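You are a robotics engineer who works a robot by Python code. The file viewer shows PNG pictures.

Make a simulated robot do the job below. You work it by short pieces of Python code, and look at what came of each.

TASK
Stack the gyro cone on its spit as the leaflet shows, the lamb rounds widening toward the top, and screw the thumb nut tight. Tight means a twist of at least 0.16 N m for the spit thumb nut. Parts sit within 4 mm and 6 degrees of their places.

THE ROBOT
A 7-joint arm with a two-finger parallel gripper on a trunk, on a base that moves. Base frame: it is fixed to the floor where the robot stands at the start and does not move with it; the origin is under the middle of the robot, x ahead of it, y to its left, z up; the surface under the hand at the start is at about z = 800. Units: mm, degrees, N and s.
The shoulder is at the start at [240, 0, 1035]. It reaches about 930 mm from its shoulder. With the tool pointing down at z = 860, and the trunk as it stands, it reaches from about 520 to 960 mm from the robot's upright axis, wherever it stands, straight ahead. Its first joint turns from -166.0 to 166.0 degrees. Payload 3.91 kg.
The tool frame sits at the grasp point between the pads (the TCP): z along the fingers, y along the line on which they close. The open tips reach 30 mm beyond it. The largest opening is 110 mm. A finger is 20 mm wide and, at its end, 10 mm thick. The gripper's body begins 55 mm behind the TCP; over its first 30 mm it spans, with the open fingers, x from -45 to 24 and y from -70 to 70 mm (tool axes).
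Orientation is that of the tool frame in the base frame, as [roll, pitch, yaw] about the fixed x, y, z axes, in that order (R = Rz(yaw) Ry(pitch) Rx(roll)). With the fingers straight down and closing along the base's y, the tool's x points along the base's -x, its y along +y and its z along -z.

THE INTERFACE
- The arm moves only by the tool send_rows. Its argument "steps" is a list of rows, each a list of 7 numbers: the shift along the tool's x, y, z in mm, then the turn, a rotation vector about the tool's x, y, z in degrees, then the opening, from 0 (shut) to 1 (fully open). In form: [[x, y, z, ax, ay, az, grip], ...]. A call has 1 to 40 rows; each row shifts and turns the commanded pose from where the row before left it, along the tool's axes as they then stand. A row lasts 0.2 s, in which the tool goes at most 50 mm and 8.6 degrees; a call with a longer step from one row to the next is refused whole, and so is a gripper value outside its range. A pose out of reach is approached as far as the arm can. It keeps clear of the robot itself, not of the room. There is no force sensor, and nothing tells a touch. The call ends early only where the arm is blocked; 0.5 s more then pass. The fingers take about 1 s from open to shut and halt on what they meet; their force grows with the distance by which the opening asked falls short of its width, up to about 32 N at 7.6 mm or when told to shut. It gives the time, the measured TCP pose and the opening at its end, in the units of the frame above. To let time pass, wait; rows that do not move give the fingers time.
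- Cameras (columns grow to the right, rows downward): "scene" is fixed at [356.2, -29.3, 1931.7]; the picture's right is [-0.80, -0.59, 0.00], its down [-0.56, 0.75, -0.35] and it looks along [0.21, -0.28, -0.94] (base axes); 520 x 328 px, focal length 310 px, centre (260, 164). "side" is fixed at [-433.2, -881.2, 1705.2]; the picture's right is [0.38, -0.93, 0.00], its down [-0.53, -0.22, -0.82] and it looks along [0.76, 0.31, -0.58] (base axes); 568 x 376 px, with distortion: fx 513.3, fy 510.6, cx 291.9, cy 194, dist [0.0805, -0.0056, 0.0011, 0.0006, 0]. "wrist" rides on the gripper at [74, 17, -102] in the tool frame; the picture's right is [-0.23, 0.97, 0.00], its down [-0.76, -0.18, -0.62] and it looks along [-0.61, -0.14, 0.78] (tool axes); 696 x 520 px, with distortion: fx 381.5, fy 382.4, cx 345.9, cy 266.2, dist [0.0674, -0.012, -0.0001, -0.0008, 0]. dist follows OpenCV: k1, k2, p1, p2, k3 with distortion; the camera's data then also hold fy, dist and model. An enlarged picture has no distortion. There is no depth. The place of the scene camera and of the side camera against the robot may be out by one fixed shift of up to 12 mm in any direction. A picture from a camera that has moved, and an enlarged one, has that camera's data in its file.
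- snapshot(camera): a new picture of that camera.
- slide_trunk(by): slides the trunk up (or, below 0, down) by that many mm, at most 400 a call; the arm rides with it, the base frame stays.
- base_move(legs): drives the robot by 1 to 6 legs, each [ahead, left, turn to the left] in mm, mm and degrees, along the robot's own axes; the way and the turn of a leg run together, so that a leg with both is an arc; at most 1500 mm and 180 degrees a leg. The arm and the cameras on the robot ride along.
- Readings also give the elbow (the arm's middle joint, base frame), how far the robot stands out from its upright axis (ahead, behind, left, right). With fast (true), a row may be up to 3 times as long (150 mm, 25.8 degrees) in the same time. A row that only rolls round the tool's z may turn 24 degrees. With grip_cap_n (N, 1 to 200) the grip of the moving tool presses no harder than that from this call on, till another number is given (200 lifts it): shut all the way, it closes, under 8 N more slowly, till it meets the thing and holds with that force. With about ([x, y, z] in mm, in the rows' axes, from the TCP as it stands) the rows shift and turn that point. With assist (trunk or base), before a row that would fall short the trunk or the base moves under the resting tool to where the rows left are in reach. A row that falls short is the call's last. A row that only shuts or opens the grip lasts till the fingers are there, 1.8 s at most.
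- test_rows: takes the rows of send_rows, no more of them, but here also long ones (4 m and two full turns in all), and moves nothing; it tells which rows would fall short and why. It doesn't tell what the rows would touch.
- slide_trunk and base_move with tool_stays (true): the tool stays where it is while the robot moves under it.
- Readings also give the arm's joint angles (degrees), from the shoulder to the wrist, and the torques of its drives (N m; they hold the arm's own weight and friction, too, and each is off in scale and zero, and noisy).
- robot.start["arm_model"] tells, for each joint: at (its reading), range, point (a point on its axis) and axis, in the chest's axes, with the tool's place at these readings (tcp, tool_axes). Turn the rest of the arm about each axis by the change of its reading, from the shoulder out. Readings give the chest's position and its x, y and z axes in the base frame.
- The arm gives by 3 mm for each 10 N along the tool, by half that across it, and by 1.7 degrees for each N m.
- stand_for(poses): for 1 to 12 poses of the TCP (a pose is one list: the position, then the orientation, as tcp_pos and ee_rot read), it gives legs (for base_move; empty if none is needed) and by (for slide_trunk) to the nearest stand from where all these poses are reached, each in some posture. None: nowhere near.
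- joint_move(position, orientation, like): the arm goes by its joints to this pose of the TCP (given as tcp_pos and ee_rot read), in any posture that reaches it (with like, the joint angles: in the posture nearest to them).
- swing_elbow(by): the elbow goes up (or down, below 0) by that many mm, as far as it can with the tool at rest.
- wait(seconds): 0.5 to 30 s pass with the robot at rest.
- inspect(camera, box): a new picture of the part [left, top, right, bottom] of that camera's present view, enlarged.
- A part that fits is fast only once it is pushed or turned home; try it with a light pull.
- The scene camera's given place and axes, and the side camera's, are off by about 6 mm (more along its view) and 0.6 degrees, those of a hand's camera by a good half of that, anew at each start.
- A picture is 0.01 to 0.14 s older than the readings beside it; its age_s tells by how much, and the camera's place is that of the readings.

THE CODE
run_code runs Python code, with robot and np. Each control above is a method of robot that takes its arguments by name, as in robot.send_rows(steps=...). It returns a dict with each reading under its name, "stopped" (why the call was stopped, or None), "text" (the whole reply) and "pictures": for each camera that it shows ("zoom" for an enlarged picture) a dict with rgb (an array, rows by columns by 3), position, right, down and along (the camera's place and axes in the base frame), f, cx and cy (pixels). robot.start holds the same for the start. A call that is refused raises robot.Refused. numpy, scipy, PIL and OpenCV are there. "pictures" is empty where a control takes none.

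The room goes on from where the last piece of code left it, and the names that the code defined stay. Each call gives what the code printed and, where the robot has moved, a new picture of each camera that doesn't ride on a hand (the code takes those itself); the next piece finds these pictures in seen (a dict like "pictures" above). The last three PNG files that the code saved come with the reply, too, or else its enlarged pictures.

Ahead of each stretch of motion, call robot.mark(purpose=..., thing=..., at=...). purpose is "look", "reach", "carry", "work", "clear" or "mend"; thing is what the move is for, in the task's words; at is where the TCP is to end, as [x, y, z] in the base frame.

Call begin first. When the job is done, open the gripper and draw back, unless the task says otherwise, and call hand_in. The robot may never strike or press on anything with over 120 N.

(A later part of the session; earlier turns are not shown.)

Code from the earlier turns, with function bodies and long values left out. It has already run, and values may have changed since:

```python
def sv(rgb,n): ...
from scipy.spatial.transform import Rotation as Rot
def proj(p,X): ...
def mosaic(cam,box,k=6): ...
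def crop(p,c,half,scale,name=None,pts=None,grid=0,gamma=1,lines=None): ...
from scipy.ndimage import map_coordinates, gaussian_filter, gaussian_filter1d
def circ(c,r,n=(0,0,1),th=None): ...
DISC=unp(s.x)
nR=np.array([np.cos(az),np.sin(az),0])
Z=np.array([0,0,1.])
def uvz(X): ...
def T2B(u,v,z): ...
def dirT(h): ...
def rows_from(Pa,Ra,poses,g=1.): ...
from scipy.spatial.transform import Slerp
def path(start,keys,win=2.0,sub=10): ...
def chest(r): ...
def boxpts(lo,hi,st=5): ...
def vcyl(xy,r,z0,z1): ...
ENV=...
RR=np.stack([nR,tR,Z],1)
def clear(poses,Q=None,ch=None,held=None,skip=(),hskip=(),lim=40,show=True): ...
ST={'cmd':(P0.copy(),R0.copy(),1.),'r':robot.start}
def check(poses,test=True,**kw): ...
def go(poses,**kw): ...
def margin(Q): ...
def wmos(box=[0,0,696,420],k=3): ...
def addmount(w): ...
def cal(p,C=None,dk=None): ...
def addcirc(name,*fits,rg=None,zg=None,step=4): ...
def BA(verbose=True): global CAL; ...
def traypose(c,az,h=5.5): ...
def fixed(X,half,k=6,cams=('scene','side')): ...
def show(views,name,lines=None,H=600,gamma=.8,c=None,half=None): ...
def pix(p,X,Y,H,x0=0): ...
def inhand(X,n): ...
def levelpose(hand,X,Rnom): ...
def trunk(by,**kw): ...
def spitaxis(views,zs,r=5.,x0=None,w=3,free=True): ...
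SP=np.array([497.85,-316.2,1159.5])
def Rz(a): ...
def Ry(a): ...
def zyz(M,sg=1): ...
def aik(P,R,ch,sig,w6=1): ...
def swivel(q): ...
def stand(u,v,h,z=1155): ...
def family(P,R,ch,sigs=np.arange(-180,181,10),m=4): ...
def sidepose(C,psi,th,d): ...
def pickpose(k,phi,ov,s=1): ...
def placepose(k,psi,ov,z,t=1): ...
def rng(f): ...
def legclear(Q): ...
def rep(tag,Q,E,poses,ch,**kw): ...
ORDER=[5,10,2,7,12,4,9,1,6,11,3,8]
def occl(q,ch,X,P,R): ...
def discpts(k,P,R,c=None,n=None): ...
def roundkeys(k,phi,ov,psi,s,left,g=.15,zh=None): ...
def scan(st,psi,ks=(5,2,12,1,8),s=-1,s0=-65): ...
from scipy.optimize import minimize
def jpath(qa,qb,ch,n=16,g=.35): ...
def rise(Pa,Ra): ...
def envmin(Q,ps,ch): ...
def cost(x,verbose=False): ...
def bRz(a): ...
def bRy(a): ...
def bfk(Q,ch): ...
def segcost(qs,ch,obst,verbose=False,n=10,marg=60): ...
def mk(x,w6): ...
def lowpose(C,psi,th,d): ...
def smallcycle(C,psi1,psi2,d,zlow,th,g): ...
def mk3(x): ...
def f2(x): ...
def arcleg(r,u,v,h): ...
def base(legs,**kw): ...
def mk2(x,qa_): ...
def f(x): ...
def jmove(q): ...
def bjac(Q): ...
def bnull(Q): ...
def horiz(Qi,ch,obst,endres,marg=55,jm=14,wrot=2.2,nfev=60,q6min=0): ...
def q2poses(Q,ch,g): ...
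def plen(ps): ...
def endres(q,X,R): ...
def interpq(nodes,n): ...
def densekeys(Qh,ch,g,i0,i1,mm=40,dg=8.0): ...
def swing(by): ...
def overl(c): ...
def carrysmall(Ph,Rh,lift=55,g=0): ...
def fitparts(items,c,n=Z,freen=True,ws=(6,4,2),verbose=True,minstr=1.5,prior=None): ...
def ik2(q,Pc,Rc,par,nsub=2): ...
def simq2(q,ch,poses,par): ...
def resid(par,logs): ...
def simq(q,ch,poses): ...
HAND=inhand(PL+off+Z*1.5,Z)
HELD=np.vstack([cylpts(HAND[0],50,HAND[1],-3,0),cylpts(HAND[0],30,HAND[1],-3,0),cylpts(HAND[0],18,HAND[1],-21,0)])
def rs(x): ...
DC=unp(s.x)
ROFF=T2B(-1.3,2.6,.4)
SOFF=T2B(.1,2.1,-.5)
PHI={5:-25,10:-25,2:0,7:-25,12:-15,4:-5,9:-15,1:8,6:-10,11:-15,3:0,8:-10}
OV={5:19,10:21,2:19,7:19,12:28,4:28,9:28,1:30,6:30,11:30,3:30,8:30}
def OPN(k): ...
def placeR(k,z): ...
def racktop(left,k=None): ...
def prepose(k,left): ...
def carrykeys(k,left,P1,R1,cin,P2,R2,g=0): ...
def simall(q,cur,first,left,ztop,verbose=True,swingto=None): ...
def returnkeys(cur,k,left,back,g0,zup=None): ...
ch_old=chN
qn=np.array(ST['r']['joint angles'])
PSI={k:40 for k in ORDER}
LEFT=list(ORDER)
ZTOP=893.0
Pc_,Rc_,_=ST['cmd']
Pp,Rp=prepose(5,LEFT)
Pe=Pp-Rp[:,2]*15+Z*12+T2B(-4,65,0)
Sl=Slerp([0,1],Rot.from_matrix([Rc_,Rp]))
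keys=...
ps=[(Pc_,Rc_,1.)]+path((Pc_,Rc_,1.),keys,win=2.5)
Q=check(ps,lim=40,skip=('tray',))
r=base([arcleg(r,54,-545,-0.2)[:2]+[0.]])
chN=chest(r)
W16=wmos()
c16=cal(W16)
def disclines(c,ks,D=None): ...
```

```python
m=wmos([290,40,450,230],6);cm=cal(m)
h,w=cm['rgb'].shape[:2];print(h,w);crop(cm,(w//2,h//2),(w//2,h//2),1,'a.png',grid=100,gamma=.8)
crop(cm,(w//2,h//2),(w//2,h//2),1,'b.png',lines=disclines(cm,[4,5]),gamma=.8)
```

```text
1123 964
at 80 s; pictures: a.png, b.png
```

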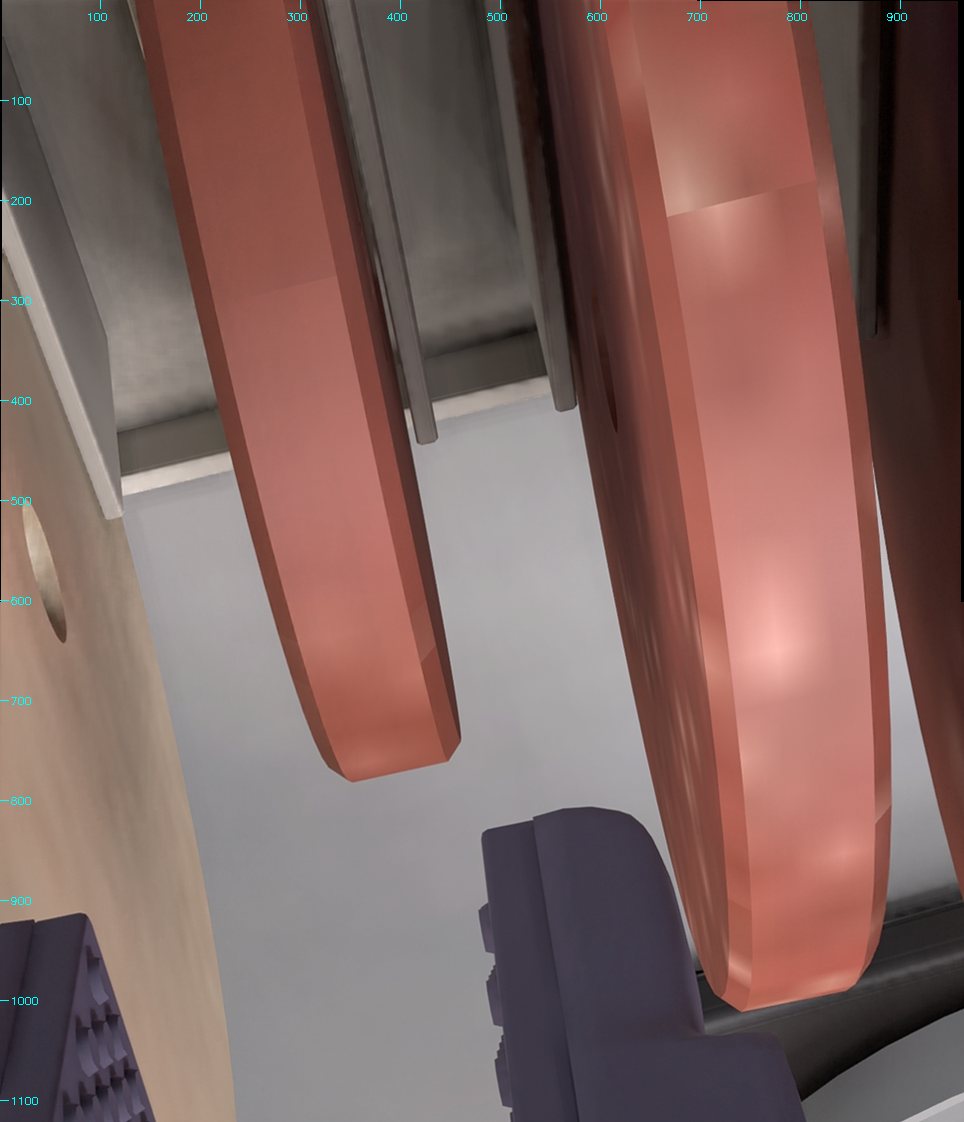

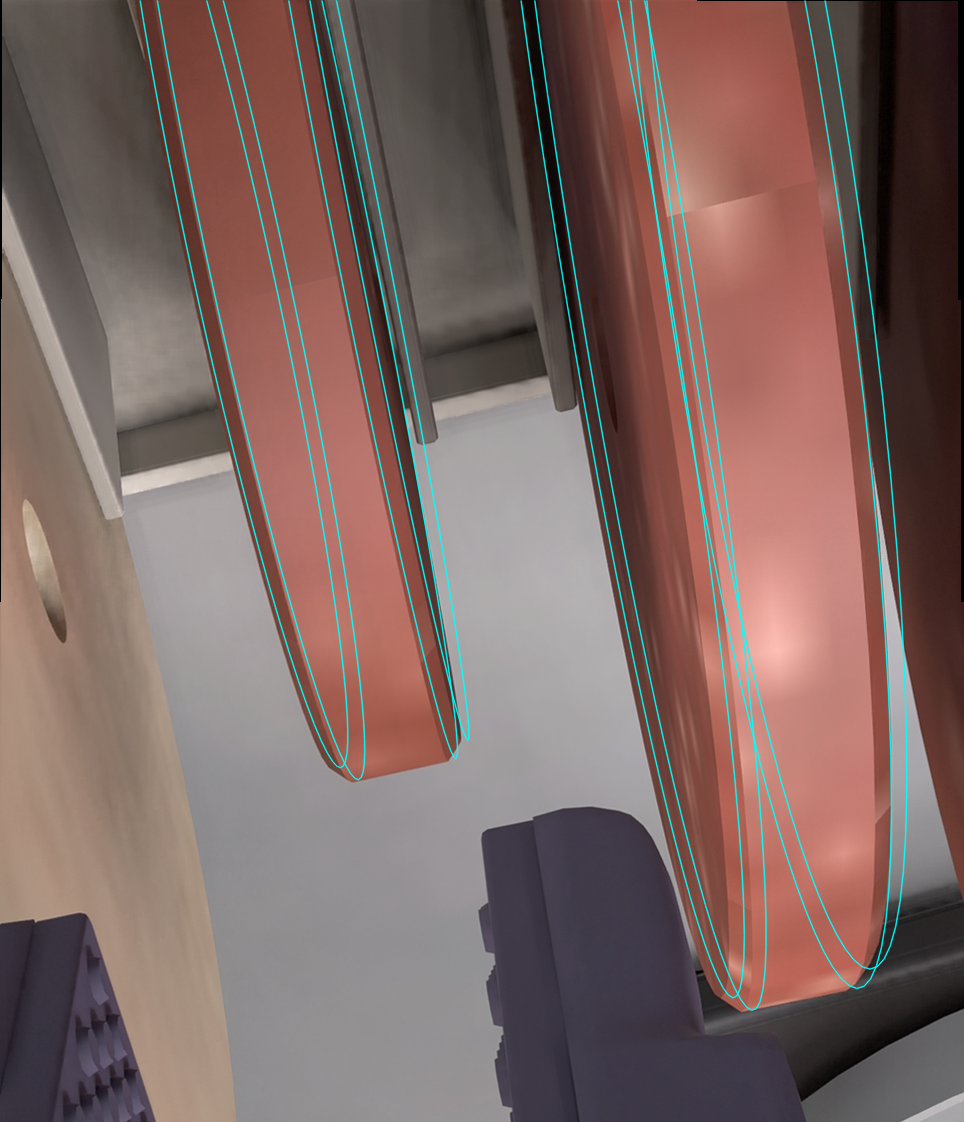

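```python
for k,d in DISC.items():
    d['T']=8.0 if k in(6,7) else 16.0;d['b']=2.0
RNOM={5:55,10:60,2:65,7:67.5,12:70,4:75,9:80,1:85,6:87.5,11:90,3:95,8:100}
def refine(c,k,arc=(-65,65),verbose=True,rng_=4):
    d=DISC[k];R_=RNOM[k]-.2;T_=d['T'];b=d['b'];n=d['n'];c0=d['c']
    cs_=[(R_,T_/2-b),(R_,-T_/2+b),(R_-b,T_/2),(R_-b,-T_/2)]
    gray=c.get('gm')
    if gray is None:
        f_=gaussian_filter(np.asarray(c['rgb'],np.float32),(1.3,1.3,0));gray=c['gm']=np.sqrt(np.minimum(np.sqrt((np.gradient(f_,axis=0)**2+np.gradient(f_,axis=1)**2).sum(2)),8))
    a=c['position']-c0;a=a-n*(a@n);a/=np.linalg.norm(a);bb=np.cross(n,a);th=np.radians(np.linspace(*arc,60));best=[]
    for o in np.arange(-rng_,rng_+.01,.1):
        uv=np.vstack([proj(c,c0+n*(o+h)+r_*(np.outer(np.cos(th),a)+np.outer(np.sin(th),bb))) for r_,h in cs_]);best.append((map_coordinates(gray,[uv[:,1],uv[:,0]],order=1).mean(),o))
    o=max(best)[1]
    cc,nn=fitparts([(c,'circ',r_,h,arc) for r_,h in cs_],c0+n*o,n,ws=(2,1.6),verbose=False,minstr=.7,prior=lambda x,m:np.r_[((x-c0)-n*((x-c0)@n))*1.5,(m-n)*60])
    if verbose: print(k,'coarse %.1f'%o,'shift along/across/z',((cc-c0)@RR).round(2),'dn deg',np.degrees((nn-n)@RR).round(2)[1:],'top shift %.2f'%((cc-c0)@n-(nn-n)[2]*R_))
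    return cc,nn
def setdisc(k,cc,nn):
    d=DISC[k];d['c'],d['n'],d['R']=cc,nn,RNOM[k];ENV['d%d'%k]=('c',cc,nn,RNOM[k],d['T']/2)
new={j:refine(c16,j) for j in(3,4,5,6,7,8)}
for j in new: setdisc(j,*new[j])
crop(c16,(1028,450),(700,450),.9,'a.png',lines=disclines(c16,[3,4,5,6]),gamma=.8)
def fingpts(op):
    h=op/2;a=np.vstack([boxpts([-10,h,0],[10,h+10,30],4),boxpts([-10,h,-55],[10,h+15,0],4)]);return np.vstack([a,a*[1,-1,1]])
P1,R1=pickpose(5,PHI[5],OV[5],-1)
b=clear([(P1-R1[:,2]*t,R1,24/110) for t in(0,15,30,50)],lim=20,show=False);print({k:round(v[0],1) for k,v in b.items()})
print(uvz(c16['T'][0]-ST['cmd'][0]))
```

```text
3 coarse 0.7 shift along/across/z [ 1.92 -0.18 -0.11] dn deg [-0.36  0.74] top shift 0.69
4 coarse 1.4 shift along/across/z [ 1.35 -0.3   0.32] dn deg [-0.09 -0.18] top shift 1.60
5 coarse 0.5 shift along/across/z [0.95 0.04 0.6 ] dn deg [-0.38  0.6 ] top shift 0.37
6 coarse 0.1 shift along/across/z [0.65 0.1  0.11] dn deg [-0.07  0.56] top shift -0.20
7 coarse 0.4 shift along/across/z [ 1.24  0.88 -0.08] dn deg [0.29 1.09] top shift -0.05
8 coarse 0.0 shift along/across/z [ 1.    0.28 -0.66] dn deg [-0.28  0.03] top shift 0.95
{('body', 'd3'): np.float64(12.0), ('fing', 'd4'): np.float64(5.0), ('fing', 'd5'): np.float64(4.0), ('body', 'd6'): np.float64(5.3), ('fing', 'd6'): np.float64(4.2)}
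[ 0.23  0.55 -0.14]
at 80 s; pictures: a.png
```

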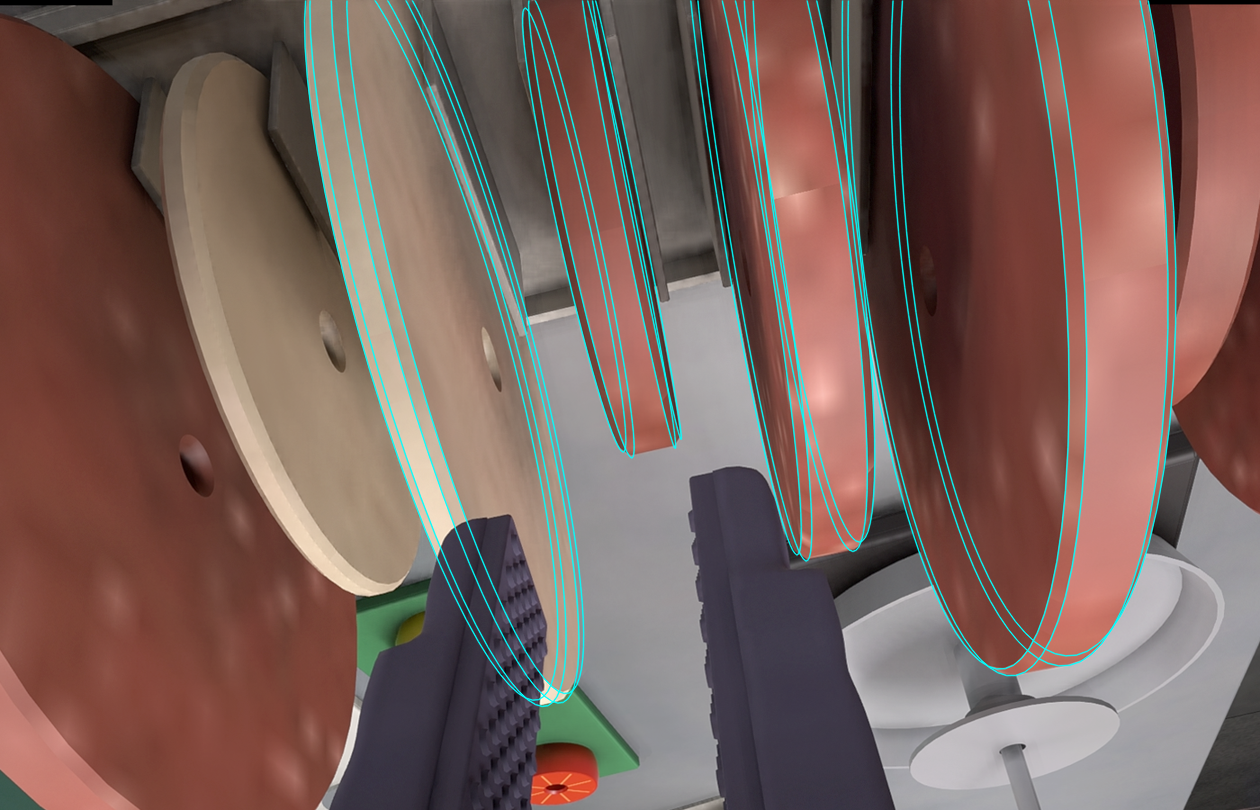

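```python
for j in(1,2,9,10,11,12): setdisc(j,DISC[j]['c']+nR*1.1,DISC[j]['n'])
def grasp(k,c):
    global HAND,HELD,GP
    off=ST['cmd'][0]-c['T'][0];off=off*.8
    P1,R1=pickpose(k,PHI[k],OV[k],-1);g=OPN(k);Pc_=ST['cmd'][0];L=(P1+off-Pc_)@R1[:,2];P1c=P1+off
    ps=path(ST['cmd'],[(P1c-R1[:,2]*(L-9),R1,g,9,4),(P1c-R1[:,2]*10,R1,g,17,4),(P1c,R1,g,8,4)],win=1.5)
    b=clear([(p[0]-off,p[1],p[2]) for p in ps],lim=12,show=False);print({a:round(float(v[0]),1) for a,v in b.items()})
    assert min([v[0] for v in b.values()]+[9])>2
    Q,E=simq(ST['r']['joint angles'],chest(ST['r']),ps);assert E.max()<1
    r=go(ps+[(P1c,R1,g),(P1c,R1,0.)])
    d=DISC[k];HAND=(R1.T@(d['c']-P1),np.array([0,-1.,0]));HELD=discpts(k,P1,R1);ENV.pop('d%d'%k)
    return r
r=grasp(5,c16)
p=robot.snapshot(camera='wrist')['pictures']['wrist'];sv(p['rgb'],'a.png')
def plancarry(k):
    P1,R1,_=ST['cmd'];d=DISC[k];P2,R2=placeR(k,SP[2]+d['T']/2+9)
    ps=path(ST['cmd'],carrykeys(k,LEFT,P1,R1,HAND[0],P2,R2,0.),win=2.5);gg=d['T']/110
    ch=chest(ST['r']);Q,E=simq(ST['r']['joint angles'],ch,ps);rows=rows_from(P1,R1,ps);a=np.array(rows)
    print('carry rows',len(ps),'max %.1f %.1f'%(np.linalg.norm(a[:,:3],axis=1).max(),np.linalg.norm(a[:,3:6],axis=1).max()),'err %.1f'%E.max(),margin(Q).round(0),'sw',int(swivel(Q[-1])))
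    b=clear([(p[0],p[1],gg) for p in ps],Q,ch,held=HELD,lim=24,hskip=('rack','table'));t=robot.test_rows(steps=rows)['text'];print(t)
    return ps,(t=='every row is in reach' and min([v[0] for v in b.values()]+[9])>3)
ps,ok=plancarry(5)
```

```text
{('fing', 'd6'): 4.1, ('fing', 'd4'): 4.9, ('fing', 'd5'): 4.1, ('body', 'd6'): 5.3}
t 83.0 stopped None uvz [ 674.74 -291.28  916.4 ] err [ 0.41  1.28 -0.74] [-0.2  -0.01  0.23] open 15.6 
  q [36.2, 83.0, -94.4, 122.5, 80.2, -65.3, 4.0] elbow [ 606. -734. 1108.] chest [-188.0, -552.4, 1153.0] 
  tau [0.11, 14.01, 9.21, 0.76, -0.02, 0.35, -0.07]
carry rows 22 max 41.0 7.4 err 0.1 [127.  14.  46.  23.  62.  14. 149.] sw -67
  clear: fing-d6 8@2, body-d6 8@0, fing-d4 9@0, body-d3 12@0, held-spit 17@21, held-d4 23@0, held-d6 23@3
every row is in reach
at 83 s; pictures: scene, side, a.png
```

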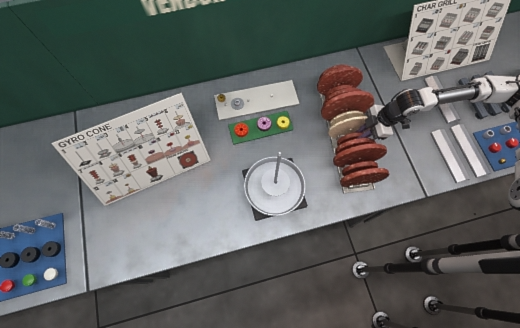

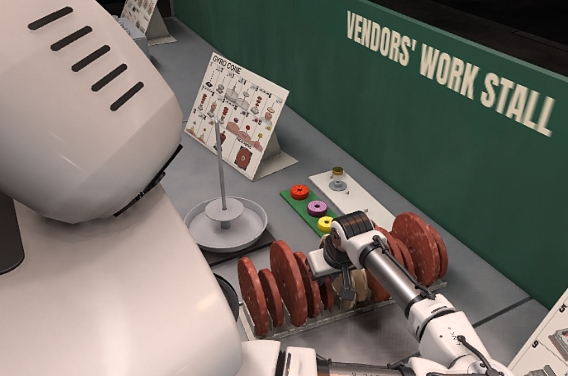

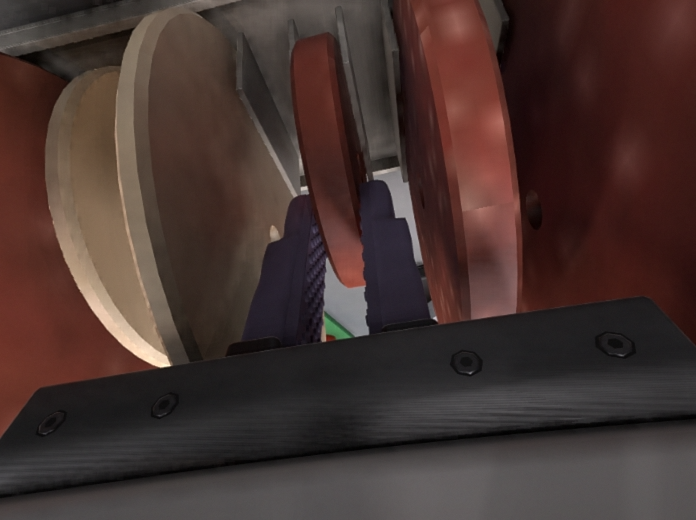

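```python
NAME={5:'lamb round 1 (smallest)',10:'lamb round 2',2:'lamb round 3',7:'small fat slice',12:'lamb round 4',4:'lamb round 5',9:'lamb round 6',1:'lamb round 7',6:'large fat slice',11:'lamb round 8',3:'lamb round 9',8:'lamb round 10 (largest)'}
def hover(k):
    d=DISC[k];P,R,_=ST['cmd'];X=P+R@HAND[0]-SOFF;R_=RNOM[k];T_=d['T']
    vs=fixed(X,R_+8);w=wmos([200,0,520,330],3);addmount(w);cw=cal(w);Pw,Rw=cw['T']
    c,n=fitparts([(vs[0],'circ',7.8,T_/2,'all'),(vs[0],'circ',R_-.2,T_/2-2,'far',-1 if k in(6,7) else 0),(vs[0],'circ',R_-2.2,T_/2,'all'),(vs[1],'circ',7.8,T_/2,'all'),(vs[1],'circ',R_-2.2,T_/2,'all'),(vs[1],'circ',R_-.2,-T_/2+2,'near')],X,ws=(7,4,2,1.5),minstr=1)
    tw,_=fitparts([(cw,'side',5,-45,-17)],SP+SOFF,freen=False,verbose=False)
    c2,n2=fitparts([(cw,'circ',R_-.2,h,(-50,50)) for h in(T_/2-2,-T_/2+2)]+[(cw,'circ',R_-2.2,-T_/2,'all')],Pw+Rw@HAND[0],ws=(4,2,1.5),verbose=False,minstr=1,prior=lambda x,m:(x-Pw-Rw@HAND[0])*.7)
    print('wrist: centre - spit',uvz(c2-tw),'tilt',np.degrees(uvz(n2)[:2]),'spit off',uvz(tw-SP))
    show(vs,'a.png',[circ(c+n*T_/2,7.8,n),circ(c+n*T_/2,R_-2.2,n),circ(c-n*(T_/2-2),R_-.2,n)],H=520,gamma=.65)
    h,w_=cw['rgb'].shape[:2];crop(cw,(w_//2,h//2),(w_//2,h//2),.6,'b.png',lines=[proj(cw,circ(c2-n2*T_/2,R_-2.2,n2)),proj(cw,circ(c2-n2*T_/2,7.8,n2)),proj(cw,circ(tw,2.9))],gamma=.65)
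    return c,n,vs
def carry(k,ps):
    robot.mark(purpose='carry',thing=NAME[k],at=placeR(k,ZTOP+OPN(k)*55+13)[0].round(0).tolist());return go(ps)
if ok:
    r=carry(5,ps);HC,HN,vs=hover(5)
```

```text
t 87.9 stopped None uvz [ 528.56   30.65 1175.5 ] err [-1.7   1.56 -1.  ] [-0.25 -0.16 -0.2 ] open 15.5 
  q [-30.0, 109.8, -101.4, 109.4, 19.2, -101.6, 16.8] elbow [ 578. -350. 1270.] chest [-186.7, -552.7, 1155.1] 
  tau [0.25, 17.57, 9.06, -2.48, -1.55, -0.44, -0.01]
c [ 495.64 -313.91 1176.7 ] -spit uv [-3.15  0.41 17.2 ] tilt uv deg [0.29 0.72] pts [49, 25, 115, 61, 109, 26] med 0.35
wrist: centre - spit [-4.85 -1.18 17.52] tilt [0.05 0.21] spit off [ 1.8   5.55 -0.57]
at 88 s; pictures: scene, side, a.png, b.png
```

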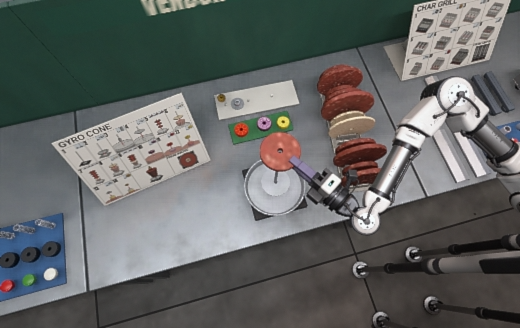

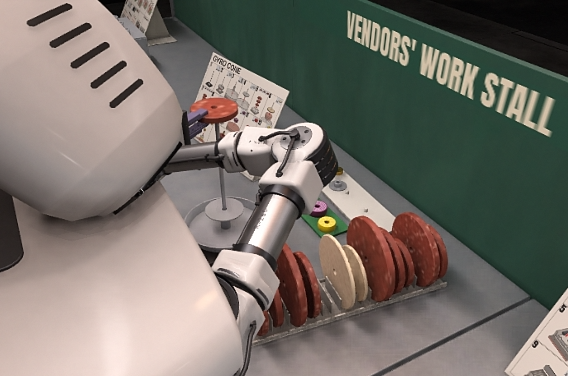

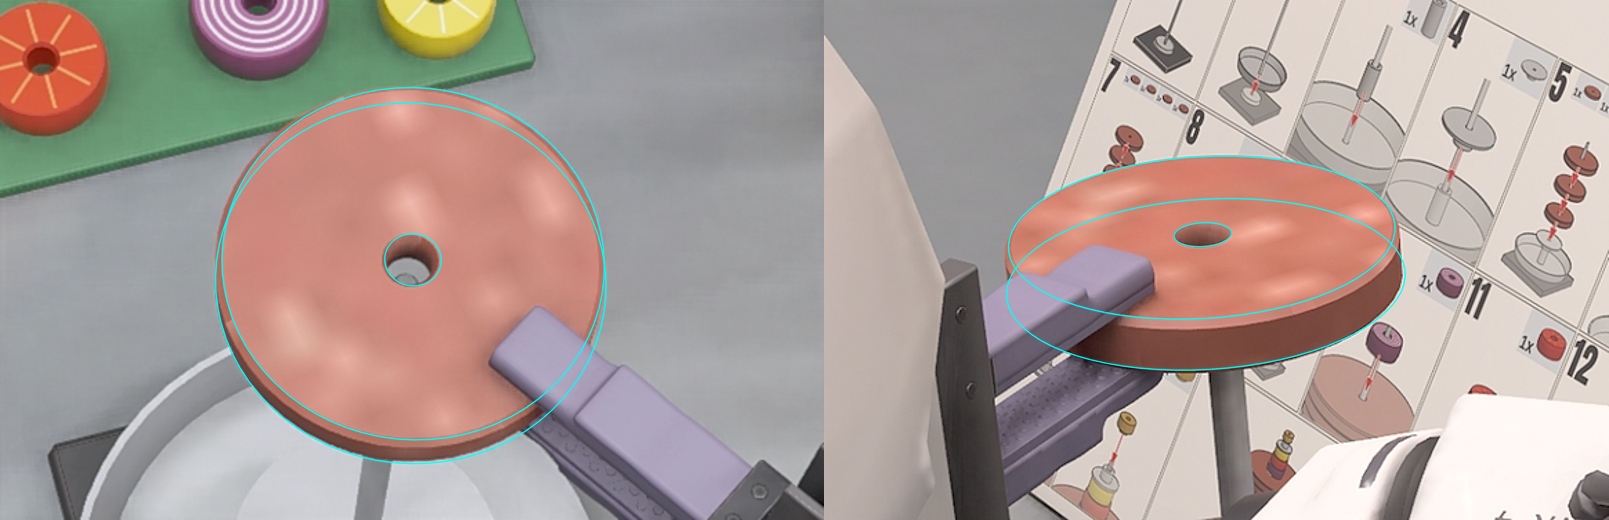

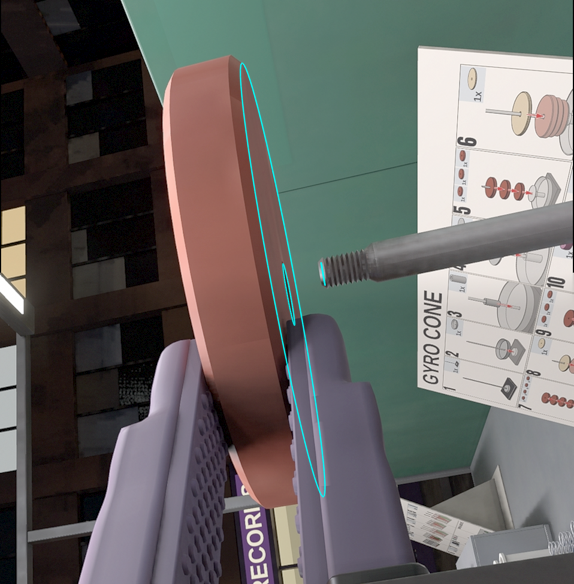

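```python
def lower(k,c,n,gap=3.):
    d=DISC[k];Pc_,Rc_,_=ST['cmd'];dd=(SP-c)*[1,1,0];zt=ZTOP+OPN(k)*55+10+gap
    zf=c[2]+(-Rc_[:,2]*(RNOM[k]-OV[k])@(-n*[1,1,0]))   # height of the round's mid plane at the finger tip
    dz=(zf-zt)*.996;thr=c[2]+d['T']/2-(SP[2]-17)
    ps=path(ST['cmd'],[(Pc_+dd-Z*4,Rc_,0,3.5,5),(Pc_+dd-Z*thr,Rc_,0,11,5),(Pc_+dd-Z*(dz-12),Rc_,0,32,5),(Pc_+dd-Z*dz,Rc_,0,8,5)],win=1.5)
    ch=chest(ST['r']);Q,E=simq(ST['r']['joint angles'],ch,ps);print('lower',len(ps),'dz %.1f'%dz,'err %.1f'%E.max(),margin(Q).round(0));b=clear([(p[0],p[1],OPN(k)) for p in ps],Q,ch,lim=35,skip=('spit','sleeve'))
    assert E.max()<1 and min([v[0] for a,v in b.items() if a[1]!='stack']+[99])>8
    return go(ps),c+dd-Z*dz
r,Xl=lower(5,HC,HN)
def wsnap(name,box=None,k=2):
    if box is None: p=robot.snapshot(camera='wrist')['pictures']['wrist'];im=p['rgb']
    else: im=mosaic('wrist',box,k)['rgb']
    im=(255*(np.rot90(np.asarray(im),-1)/255.)**.7).astype(np.uint8)
    if name: sv(im,name)
    return im
wsnap('a.png',[170,0,520,300]);vs=fixed(Xl,70);show(vs,'b.png',[circ(Xl+Z*8,7.8),circ(Xl+Z*8,53)],H=480,gamma=.7)
```

```text
lower 15 dz 258.0 err 0.0 [124.  14.  20.  37. 145.  11. 134.]
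  clear: fing-stack 3@14, body-tray 11@14
t 91.1 stopped None uvz [532.38  30.51 915.4 ] err [-1.03  1.83 -3.13] [ 0.05 -0.08 -0.2 ] open 15.5 
  q [-38.4, 86.7, -123.3, 96.9, 0.0, -103.4, 33.5] elbow [ 561. -307. 1115.] chest [-187.7, -554.3, 1154.0] 
  tau [-0.55, 19.29, 7.95, -1.47, -1.29, -0.95, -0.07]
at 91 s; pictures: scene, side, a.png, b.png
```

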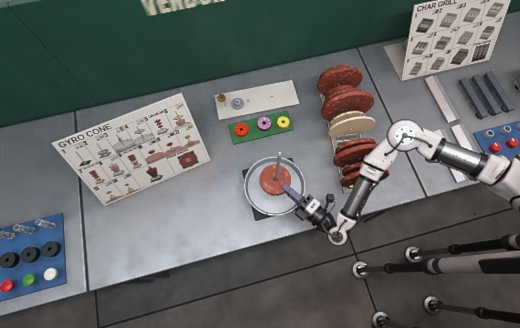

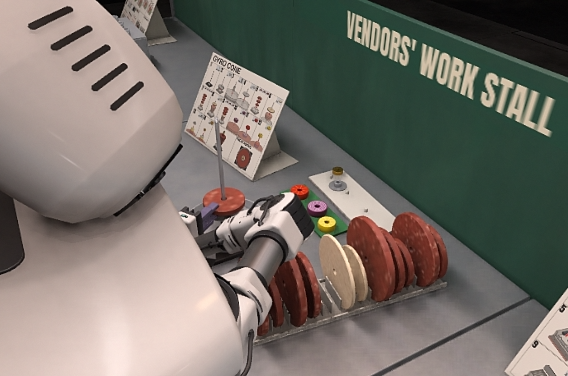

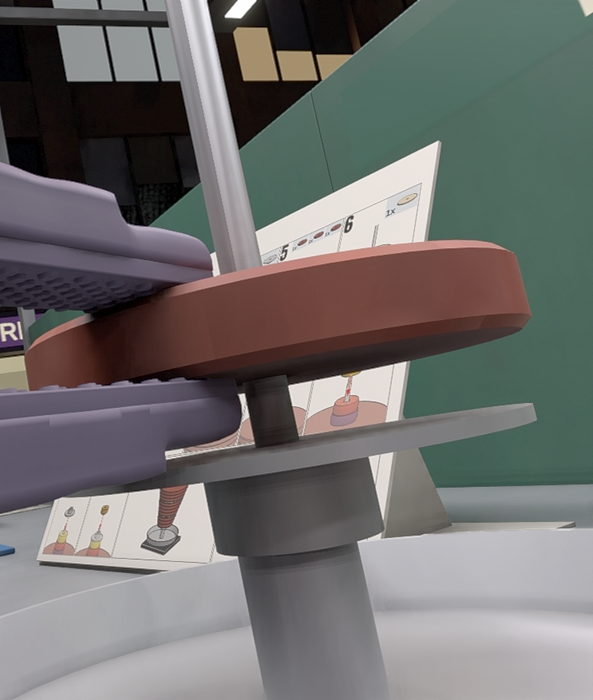

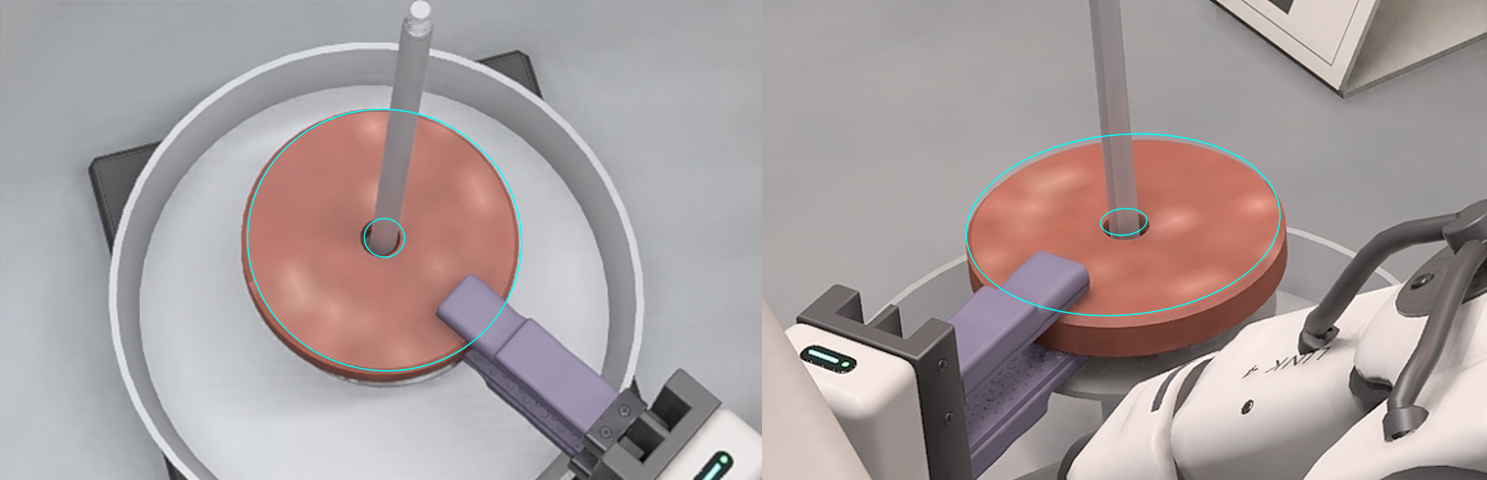

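```python
Pc_,Rc_,_=ST['cmd'];g0=21.5/110;b=Pc_-Rc_[:,2]*36
robot.mark(purpose='clear',thing=NAME[5],at=b.round(0).tolist())
r=go([(Pc_,Rc_,g0)]+path((Pc_,Rc_,g0),[(b,Rc_,g0,10,8)],win=1.5))
def stackcheck(k,name='b.png'):
    d=DISC[k];R_=RNOM[k];T_=d['T'];X=np.r_[SP[:2],ZTOP+T_/2];vs=fixed(X,R_+12)
    c,n=fitparts([(vs[0],'circ',R_-.2,T_/2-2,'far'),(vs[0],'circ',R_-2.2,T_/2,'all'),(vs[0],'circ',7.8,T_/2,(-120,120)),(vs[1],'circ',R_-2.2,T_/2,'all'),(vs[1],'circ',7.8,T_/2,'near'),(vs[1],'circ',R_-.2,-T_/2+2,'near')],X+dirT(PSI[k]+180)*1.5,ws=(7,4,2,1.5),minstr=1)
    print('top %.1f expected %.1f'%(c[2]+T_/2,ZTOP+T_));show(vs,name,[circ(c+n*T_/2,R_-2.2,n),circ(c+n*T_/2,7.8,n)],H=460,gamma=.7);return c,n
c,n=stackcheck(5);wsnap('a.png',[170,0,520,300]);
```

```text
t 93.4 stopped None uvz [502.72  10.28 917.8 ] err [-0.5   1.21 -0.73] [ 0.05 -0.08 -0.2 ] open 21.2 
  q [-39.2, 86.3, -123.6, 101.6, 0.2, -108.9, 33.8] elbow [ 557. -299. 1112.] chest [-188.5, -553.1, 1155.4] 
  tau [-0.41, 17.73, 7.54, -0.39, -0.76, -0.75, -0.09]
c [ 496.78 -316.99  901.04] -spit uv [  -0.35   -1.28 -258.46] tilt uv deg [0.4  0.43] pts [15, 115, 39, 117, 27, 23] med 0.34
top 909.0 expected 909.0
at 93 s; pictures: scene, side, b.png, a.png
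```

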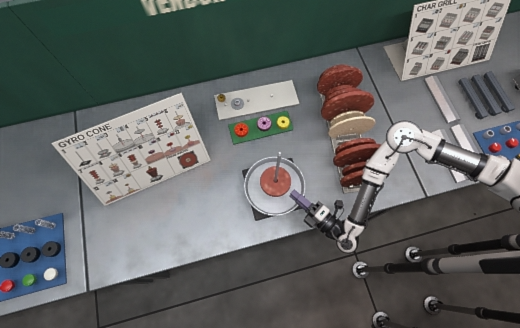

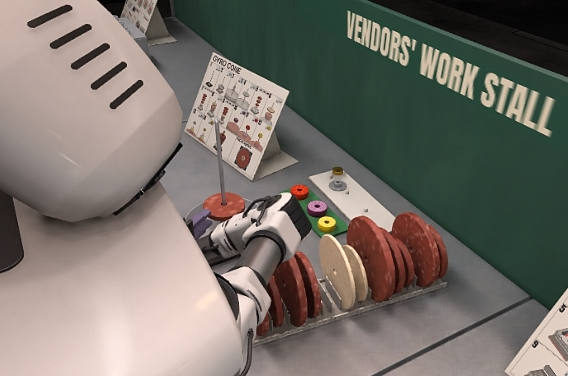

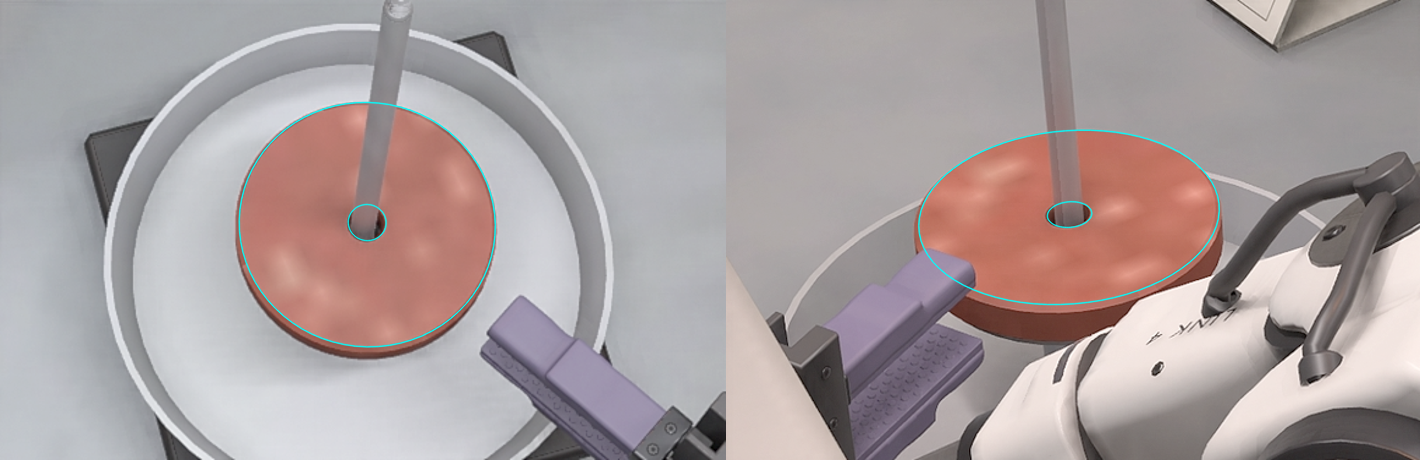

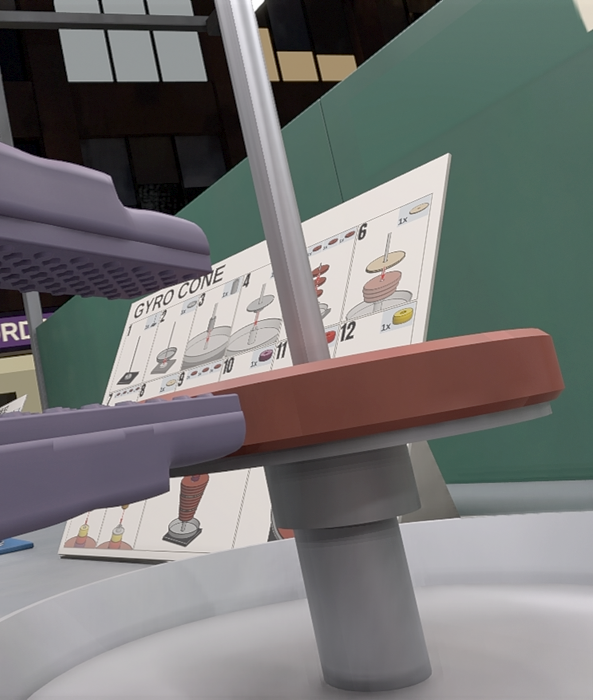

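```python
def done(k):
    global ZTOP
    LEFT.remove(k);ZTOP+=DISC[k]['T'];ENV['stack']=vcyl(SP+SOFF,RNOM[k]+2,890,ZTOP)
done(5)
def planreach(k,back,g0):
    keys=returnkeys(ST['cmd'],k,LEFT,back,g0)
    if back==0: keys=keys[1:]
    ps=path(ST['cmd'][:2]+(g0,),keys,win=2.5);ch=chest(ST['r']);Q,E=simq(ST['r']['joint angles'],ch,ps);rows=rows_from(*ST['cmd'][:2],ps);a=np.array(rows)
    print('reach rows',len(ps),'max %.1f %.1f'%(np.linalg.norm(a[:,:3],axis=1).max(),np.linalg.norm(a[:,3:6],axis=1).max()),'err %.1f'%E.max(),margin(Q).round(0),'sw',int(swivel(Q[-1])))
    i0=0 if back==0 else 3;b=clear(ps[i0:],Q[i0:],ch,lim=28);t=robot.test_rows(steps=rows)['text'];print(t)
    return ps,(t=='every row is in reach' and min([v[0] for v in b.values()]+[99])>7)
def look(k,name='c.png'):
    w=wmos([120,0,600,340],3);addmount(w);c=cal(w);js=[j for j in LEFT if abs(j-k)<=1]
    new={j:refine(c,j) for j in js};good=all(np.linalg.norm(new[j][0]-DISC[j]['c'])<3.5 for j in js)
    if good:
        for j in js: setdisc(j,*new[j])
    h,w_=c['rgb'].shape[:2];crop(c,(w_//2,h//2),(w_//2,h//2),.7,name,lines=disclines(c,js),gamma=.7);return c,good
ps,ok=planreach(10,0,g0)
if ok:
    robot.mark(purpose='reach',thing=NAME[10],at=pickpose(10,PHI[10],OV[10],-1)[0].round(0).tolist());r=go(ps);cw,good=look(10)
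```

```text
reach rows 21 max 43.8 6.5 err 0.1 [126.  26.  25.  21.  66.   7. 138.] sw -102
  clear: fing-stack 14@0, fing-d11 14@20
every row is in reach
t 97.9 stopped None uvz [ 869.16 -357.7  1005.4 ] err [-0.83  0.61  0.45] [-0.06 -0.48 -0.09] open 23.6 
  q [30.2, 79.1, -72.5, 87.0, 89.9, -84.5, -28.2] elbow [ 624. -699. 1096.] chest [-188.6, -553.6, 1152.5] 
  tau [-0.02, 18.94, 9.17, 1.89, 0.25, 0.36, 0.0]
10 coarse -2.7 shift along/across/z [-2.33  1.7   0.65] dn deg [-0.04  0.44] top shift -2.80
9 coarse -1.7 shift along/across/z [-1.65  0.31  0.  ] dn deg [-0.37 -0.23] top shift -1.33
11 coarse -1.2 shift along/across/z [-0.72  0.09 -2.  ] dn deg [-0.75 -0.82] top shift 0.53
at 98 s; pictures: scene, side, c.png
```

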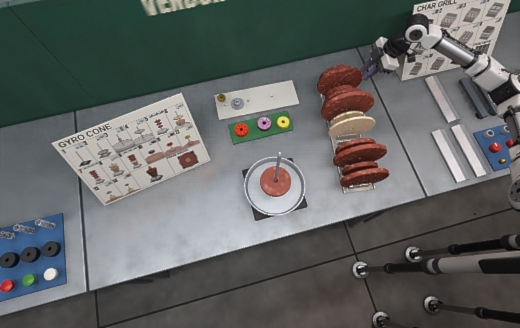

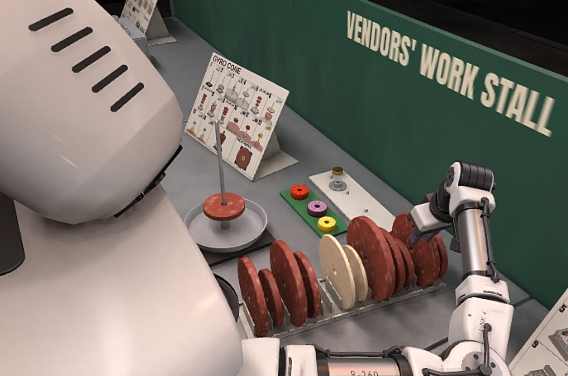

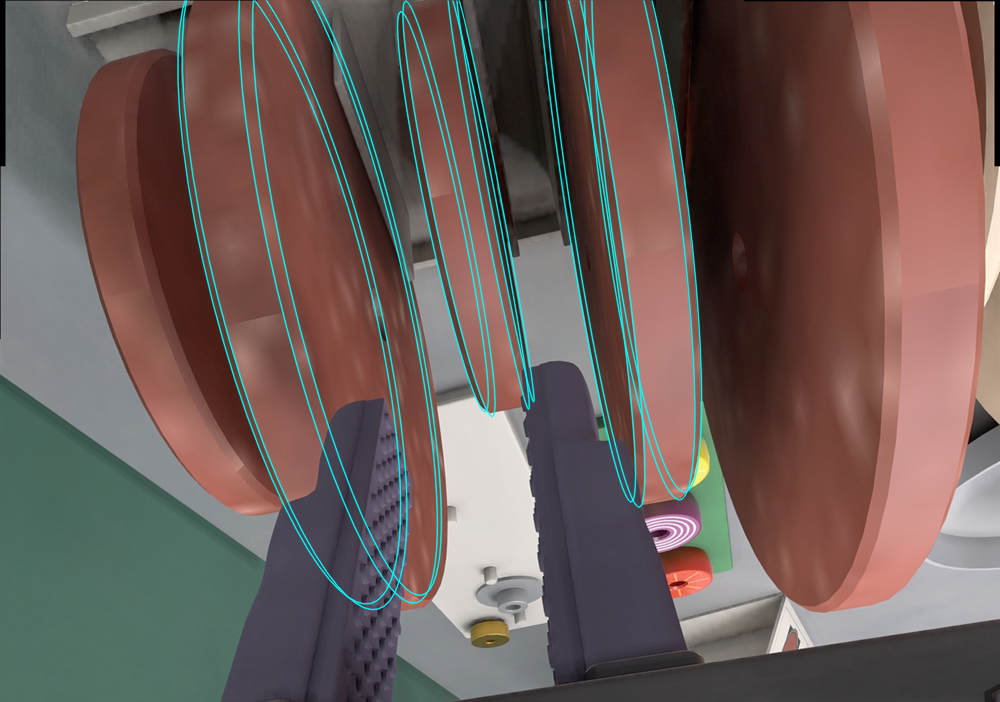

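```python
def refine(c,k,arc=(-70,70),verbose=True):
    d=DISC[k];R_=RNOM[k]-.2;T_=d['T'];b=d['b'];n=d['n'];c0=d['c']
    if 'gm' not in c:
        f_=gaussian_filter(np.asarray(c['rgb'],np.float32),(1.3,1.3,0));c['gm']=np.sqrt(np.minimum(np.sqrt((np.gradient(f_,axis=0)**2+np.gradient(f_,axis=1)**2).sum(2)),8))
    gm=[gaussian_filter(c['gm'],2.),c['gm']]
    side=(c['position']-c0)@n;sg=np.sign(side)
    a=c['position']-c0;a=a-n*(a@n);L=np.linalg.norm(a);a/=L;bb=np.cross(n,a);lim=np.degrees(np.arccos(R_/L))
    th=np.radians(np.linspace(-lim,lim,50));tf=np.radians(np.linspace(lim,360-lim,70))
    E=[(R_,T_/2-b,th),(R_,-T_/2+b,th),(R_-b,T_/2,th),(R_-b,-T_/2,th)]+([(R_-b,sg*T_/2,tf)] if abs(side)>T_/2+3 else [])
    loc=np.vstack([np.c_[r_*np.cos(t),r_*np.sin(t),np.full(len(t),h)] for r_,h,t in E]);B_=np.stack([a,bb,n],1)
    def un(x): return c0+B_@x[:3],Rot.from_rotvec(B_@np.r_[x[3:],0],degrees=True).as_matrix()
    def sc(x,g):
        cc,M=un(x);uv=proj(c,loc@(M@B_).T+cc);return -map_coordinates(g,[uv[:,1],uv[:,0]],order=1).mean()+.012*(x[0]**2+x[1]**2)+.03*(x[3]**2+x[4]**2)
    os_=np.arange(-4,4.01,.15);v=np.array([sc(np.r_[0,0,o,0,0],gm[1]) for o in os_]);cand=[os_[i] for i in np.argsort(v) if v[i]<=v[max(0,i-3):i+4].min()][:3];rs_=[]
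    for o in cand:
        x=np.r_[0,0,o,0,0]
        for g_ in gm: s=minimize(sc,x,args=(g_,),method='Nelder-Mead',options=dict(initial_simplex=np.vstack([x,x+np.eye(5)*.4]),xatol=.02,fatol=1e-3,maxfev=400));x=s.x
        rs_.append((s.fun,x))
    rs_.sort(key=lambda t:t[0]);cc,M=un(rs_[0][1]);nn=M@n
    if verbose: print(k,'score',[round(-t[0],2) for t in rs_],'shift along/across/z',((cc-c0)@RR).round(2),'dn deg',np.degrees((nn-n)@RR).round(2)[1:],'top shift %.2f'%((cc-c0)@n-(nn-n)[2]*R_))
    return cc,nn
for j in(9,10,11): setdisc(j,DC[j]['c']+ROFF,DC[j]['n'])
new={j:refine(cw,j) for j in(9,10,11)}
for j in new: setdisc(j,*new[j])
crop(cw,(640,450),(420,450),1.25,'a.png',lines=disclines(cw,[9,10,11]),gamma=.7)
P1,R1=pickpose(10,PHI[10],OV[10],-1)
b=clear([(P1-R1[:,2]*t,R1,24/110) for t in(0,15,30,50)],lim=20,show=False);print({k:round(float(v[0]),1) for k,v in b.items()})
```

```text
9 score [np.float64(1.77), np.float64(1.74), np.float64(1.29)] shift along/across/z [-0.94 -0.24 -0.42] dn deg [-0.06 -0.31] top shift -0.51
10 score [np.float64(2.23), np.float64(1.68), np.float64(1.62)] shift along/across/z [-1.28  0.83  0.48] dn deg [-0.15  0.23] top shift -1.53
11 score [np.float64(1.77), np.float64(1.76), np.float64(1.12)] shift along/across/z [-0.77  0.85 -0.02] dn deg [-0.03 -0.87] top shift 0.58
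{('body', 'd8'): 10.8, ('fing', 'd9'): 5.2, ('fing', 'd10'): 4.0, ('body', 'd11'): 7.3, ('fing', 'd11'): 4.5}
at 98 s; pictures: a.png
```

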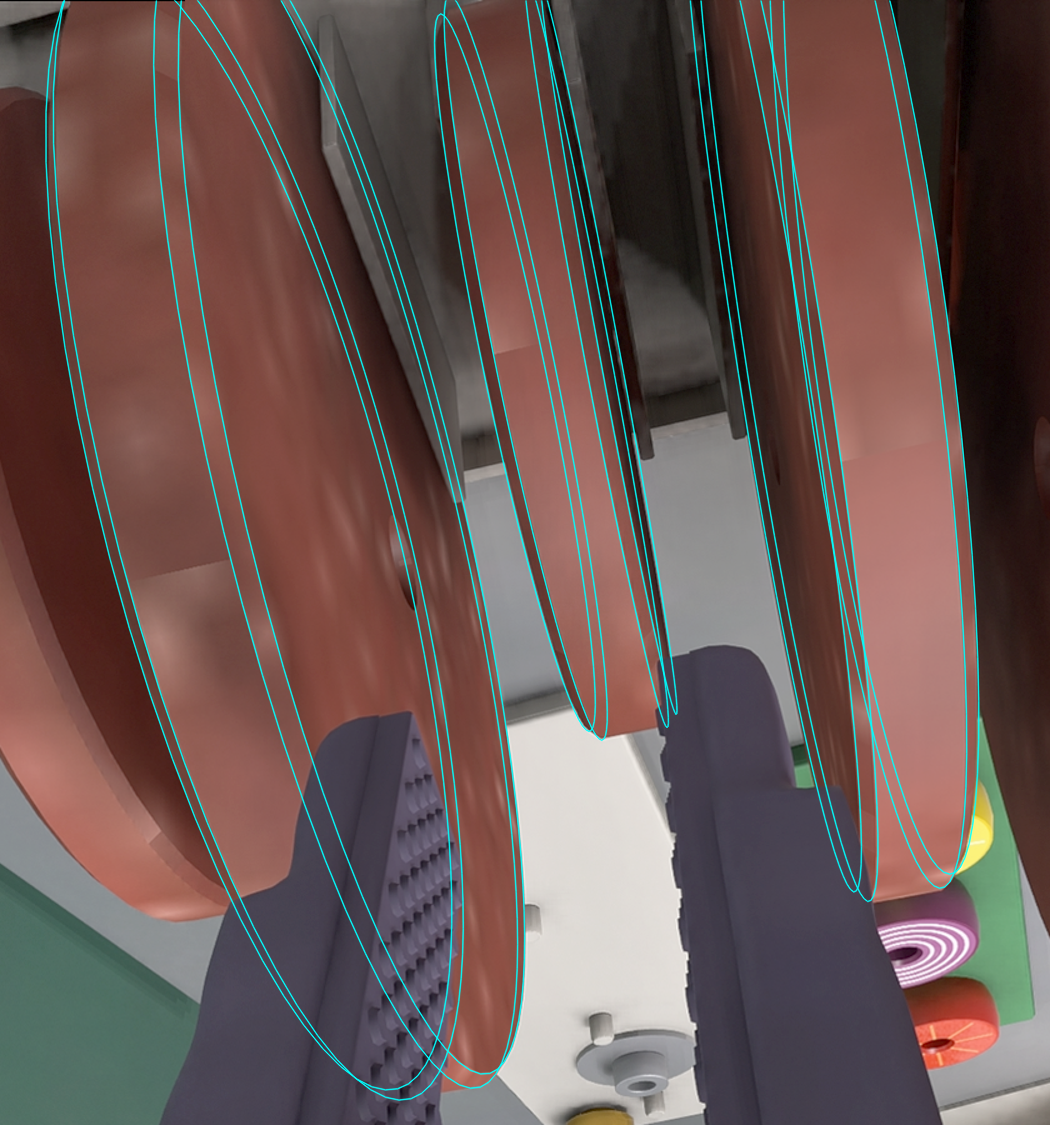

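```python
SOFF=SOFF+T2B(2.2,-.3,0)
def pickcarry(k,cw):
    r=grasp(k,cw);T_=DISC[k]['T']
    assert T_-3.5<r['opening']<T_+1 and not r['stopped']
    ps,ok=plancarry(k);assert ok
    r=carry(k,ps);assert T_-3.5<r['opening']<T_+1 and not r['stopped']
    return hover(k)
HC,HN,vs=pickcarry(10,cw)
```

```text
{('fing', 'd11'): 4.4, ('fing', 'd9'): 5.1, ('fing', 'd10'): 4.1, ('body', 'd8'): 10.8, ('body', 'd11'): 7.3}
t 100.5 stopped None uvz [ 872.49 -315.88  923.9 ] err [-0.1   3.49  0.41] [-0.02 -0.17  0.11] open 15.7 
  q [25.8, 73.3, -77.3, 83.7, 83.8, -78.2, -28.5] elbow [ 627. -672. 1057.] chest [-188.7, -553.6, 1152.7] 
  tau [-0.36, 19.17, 8.97, 2.6, 0.28, 0.31, -0.08]
carry rows 23 max 42.3 7.3 err 0.1 [136.  14.  47.  32.  69.  15. 144.] sw -68
  clear: fing-d11 8@0, body-d11 10@0, fing-d9 10@0, body-d8 12@0, held-spit 16@22, held-d11 23@0
every row is in reach
t 105.6 stopped None uvz [ 530.58   28.43 1173.9 ] err [-0.86  1.73 -2.6 ] [ 0.  -0.   0.3] open 15.6 
  q [-28.6, 109.4, -100.9, 110.7, 18.0, -100.3, 16.8] elbow [ 583. -357. 1268.] chest [-186.6, -553.2, 1154.3] 
  tau [-0.59, 17.55, 8.76, -3.45, -1.64, -0.58, -0.02]
c [ 498.07 -317.94 1176.09] -spit uv [ 1.26 -1.22 16.59] tilt uv deg [-0.47  0.35] pts [61, 22, 81, 61, 122, 33] med 0.37
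wrist: centre - spit [ 4.05 11.21 15.85] tilt [-0.35 -0.27] spit off [-2.51 -8.82 -0.59]
at 106 s; pictures: scene, side, a.png, b.png
```

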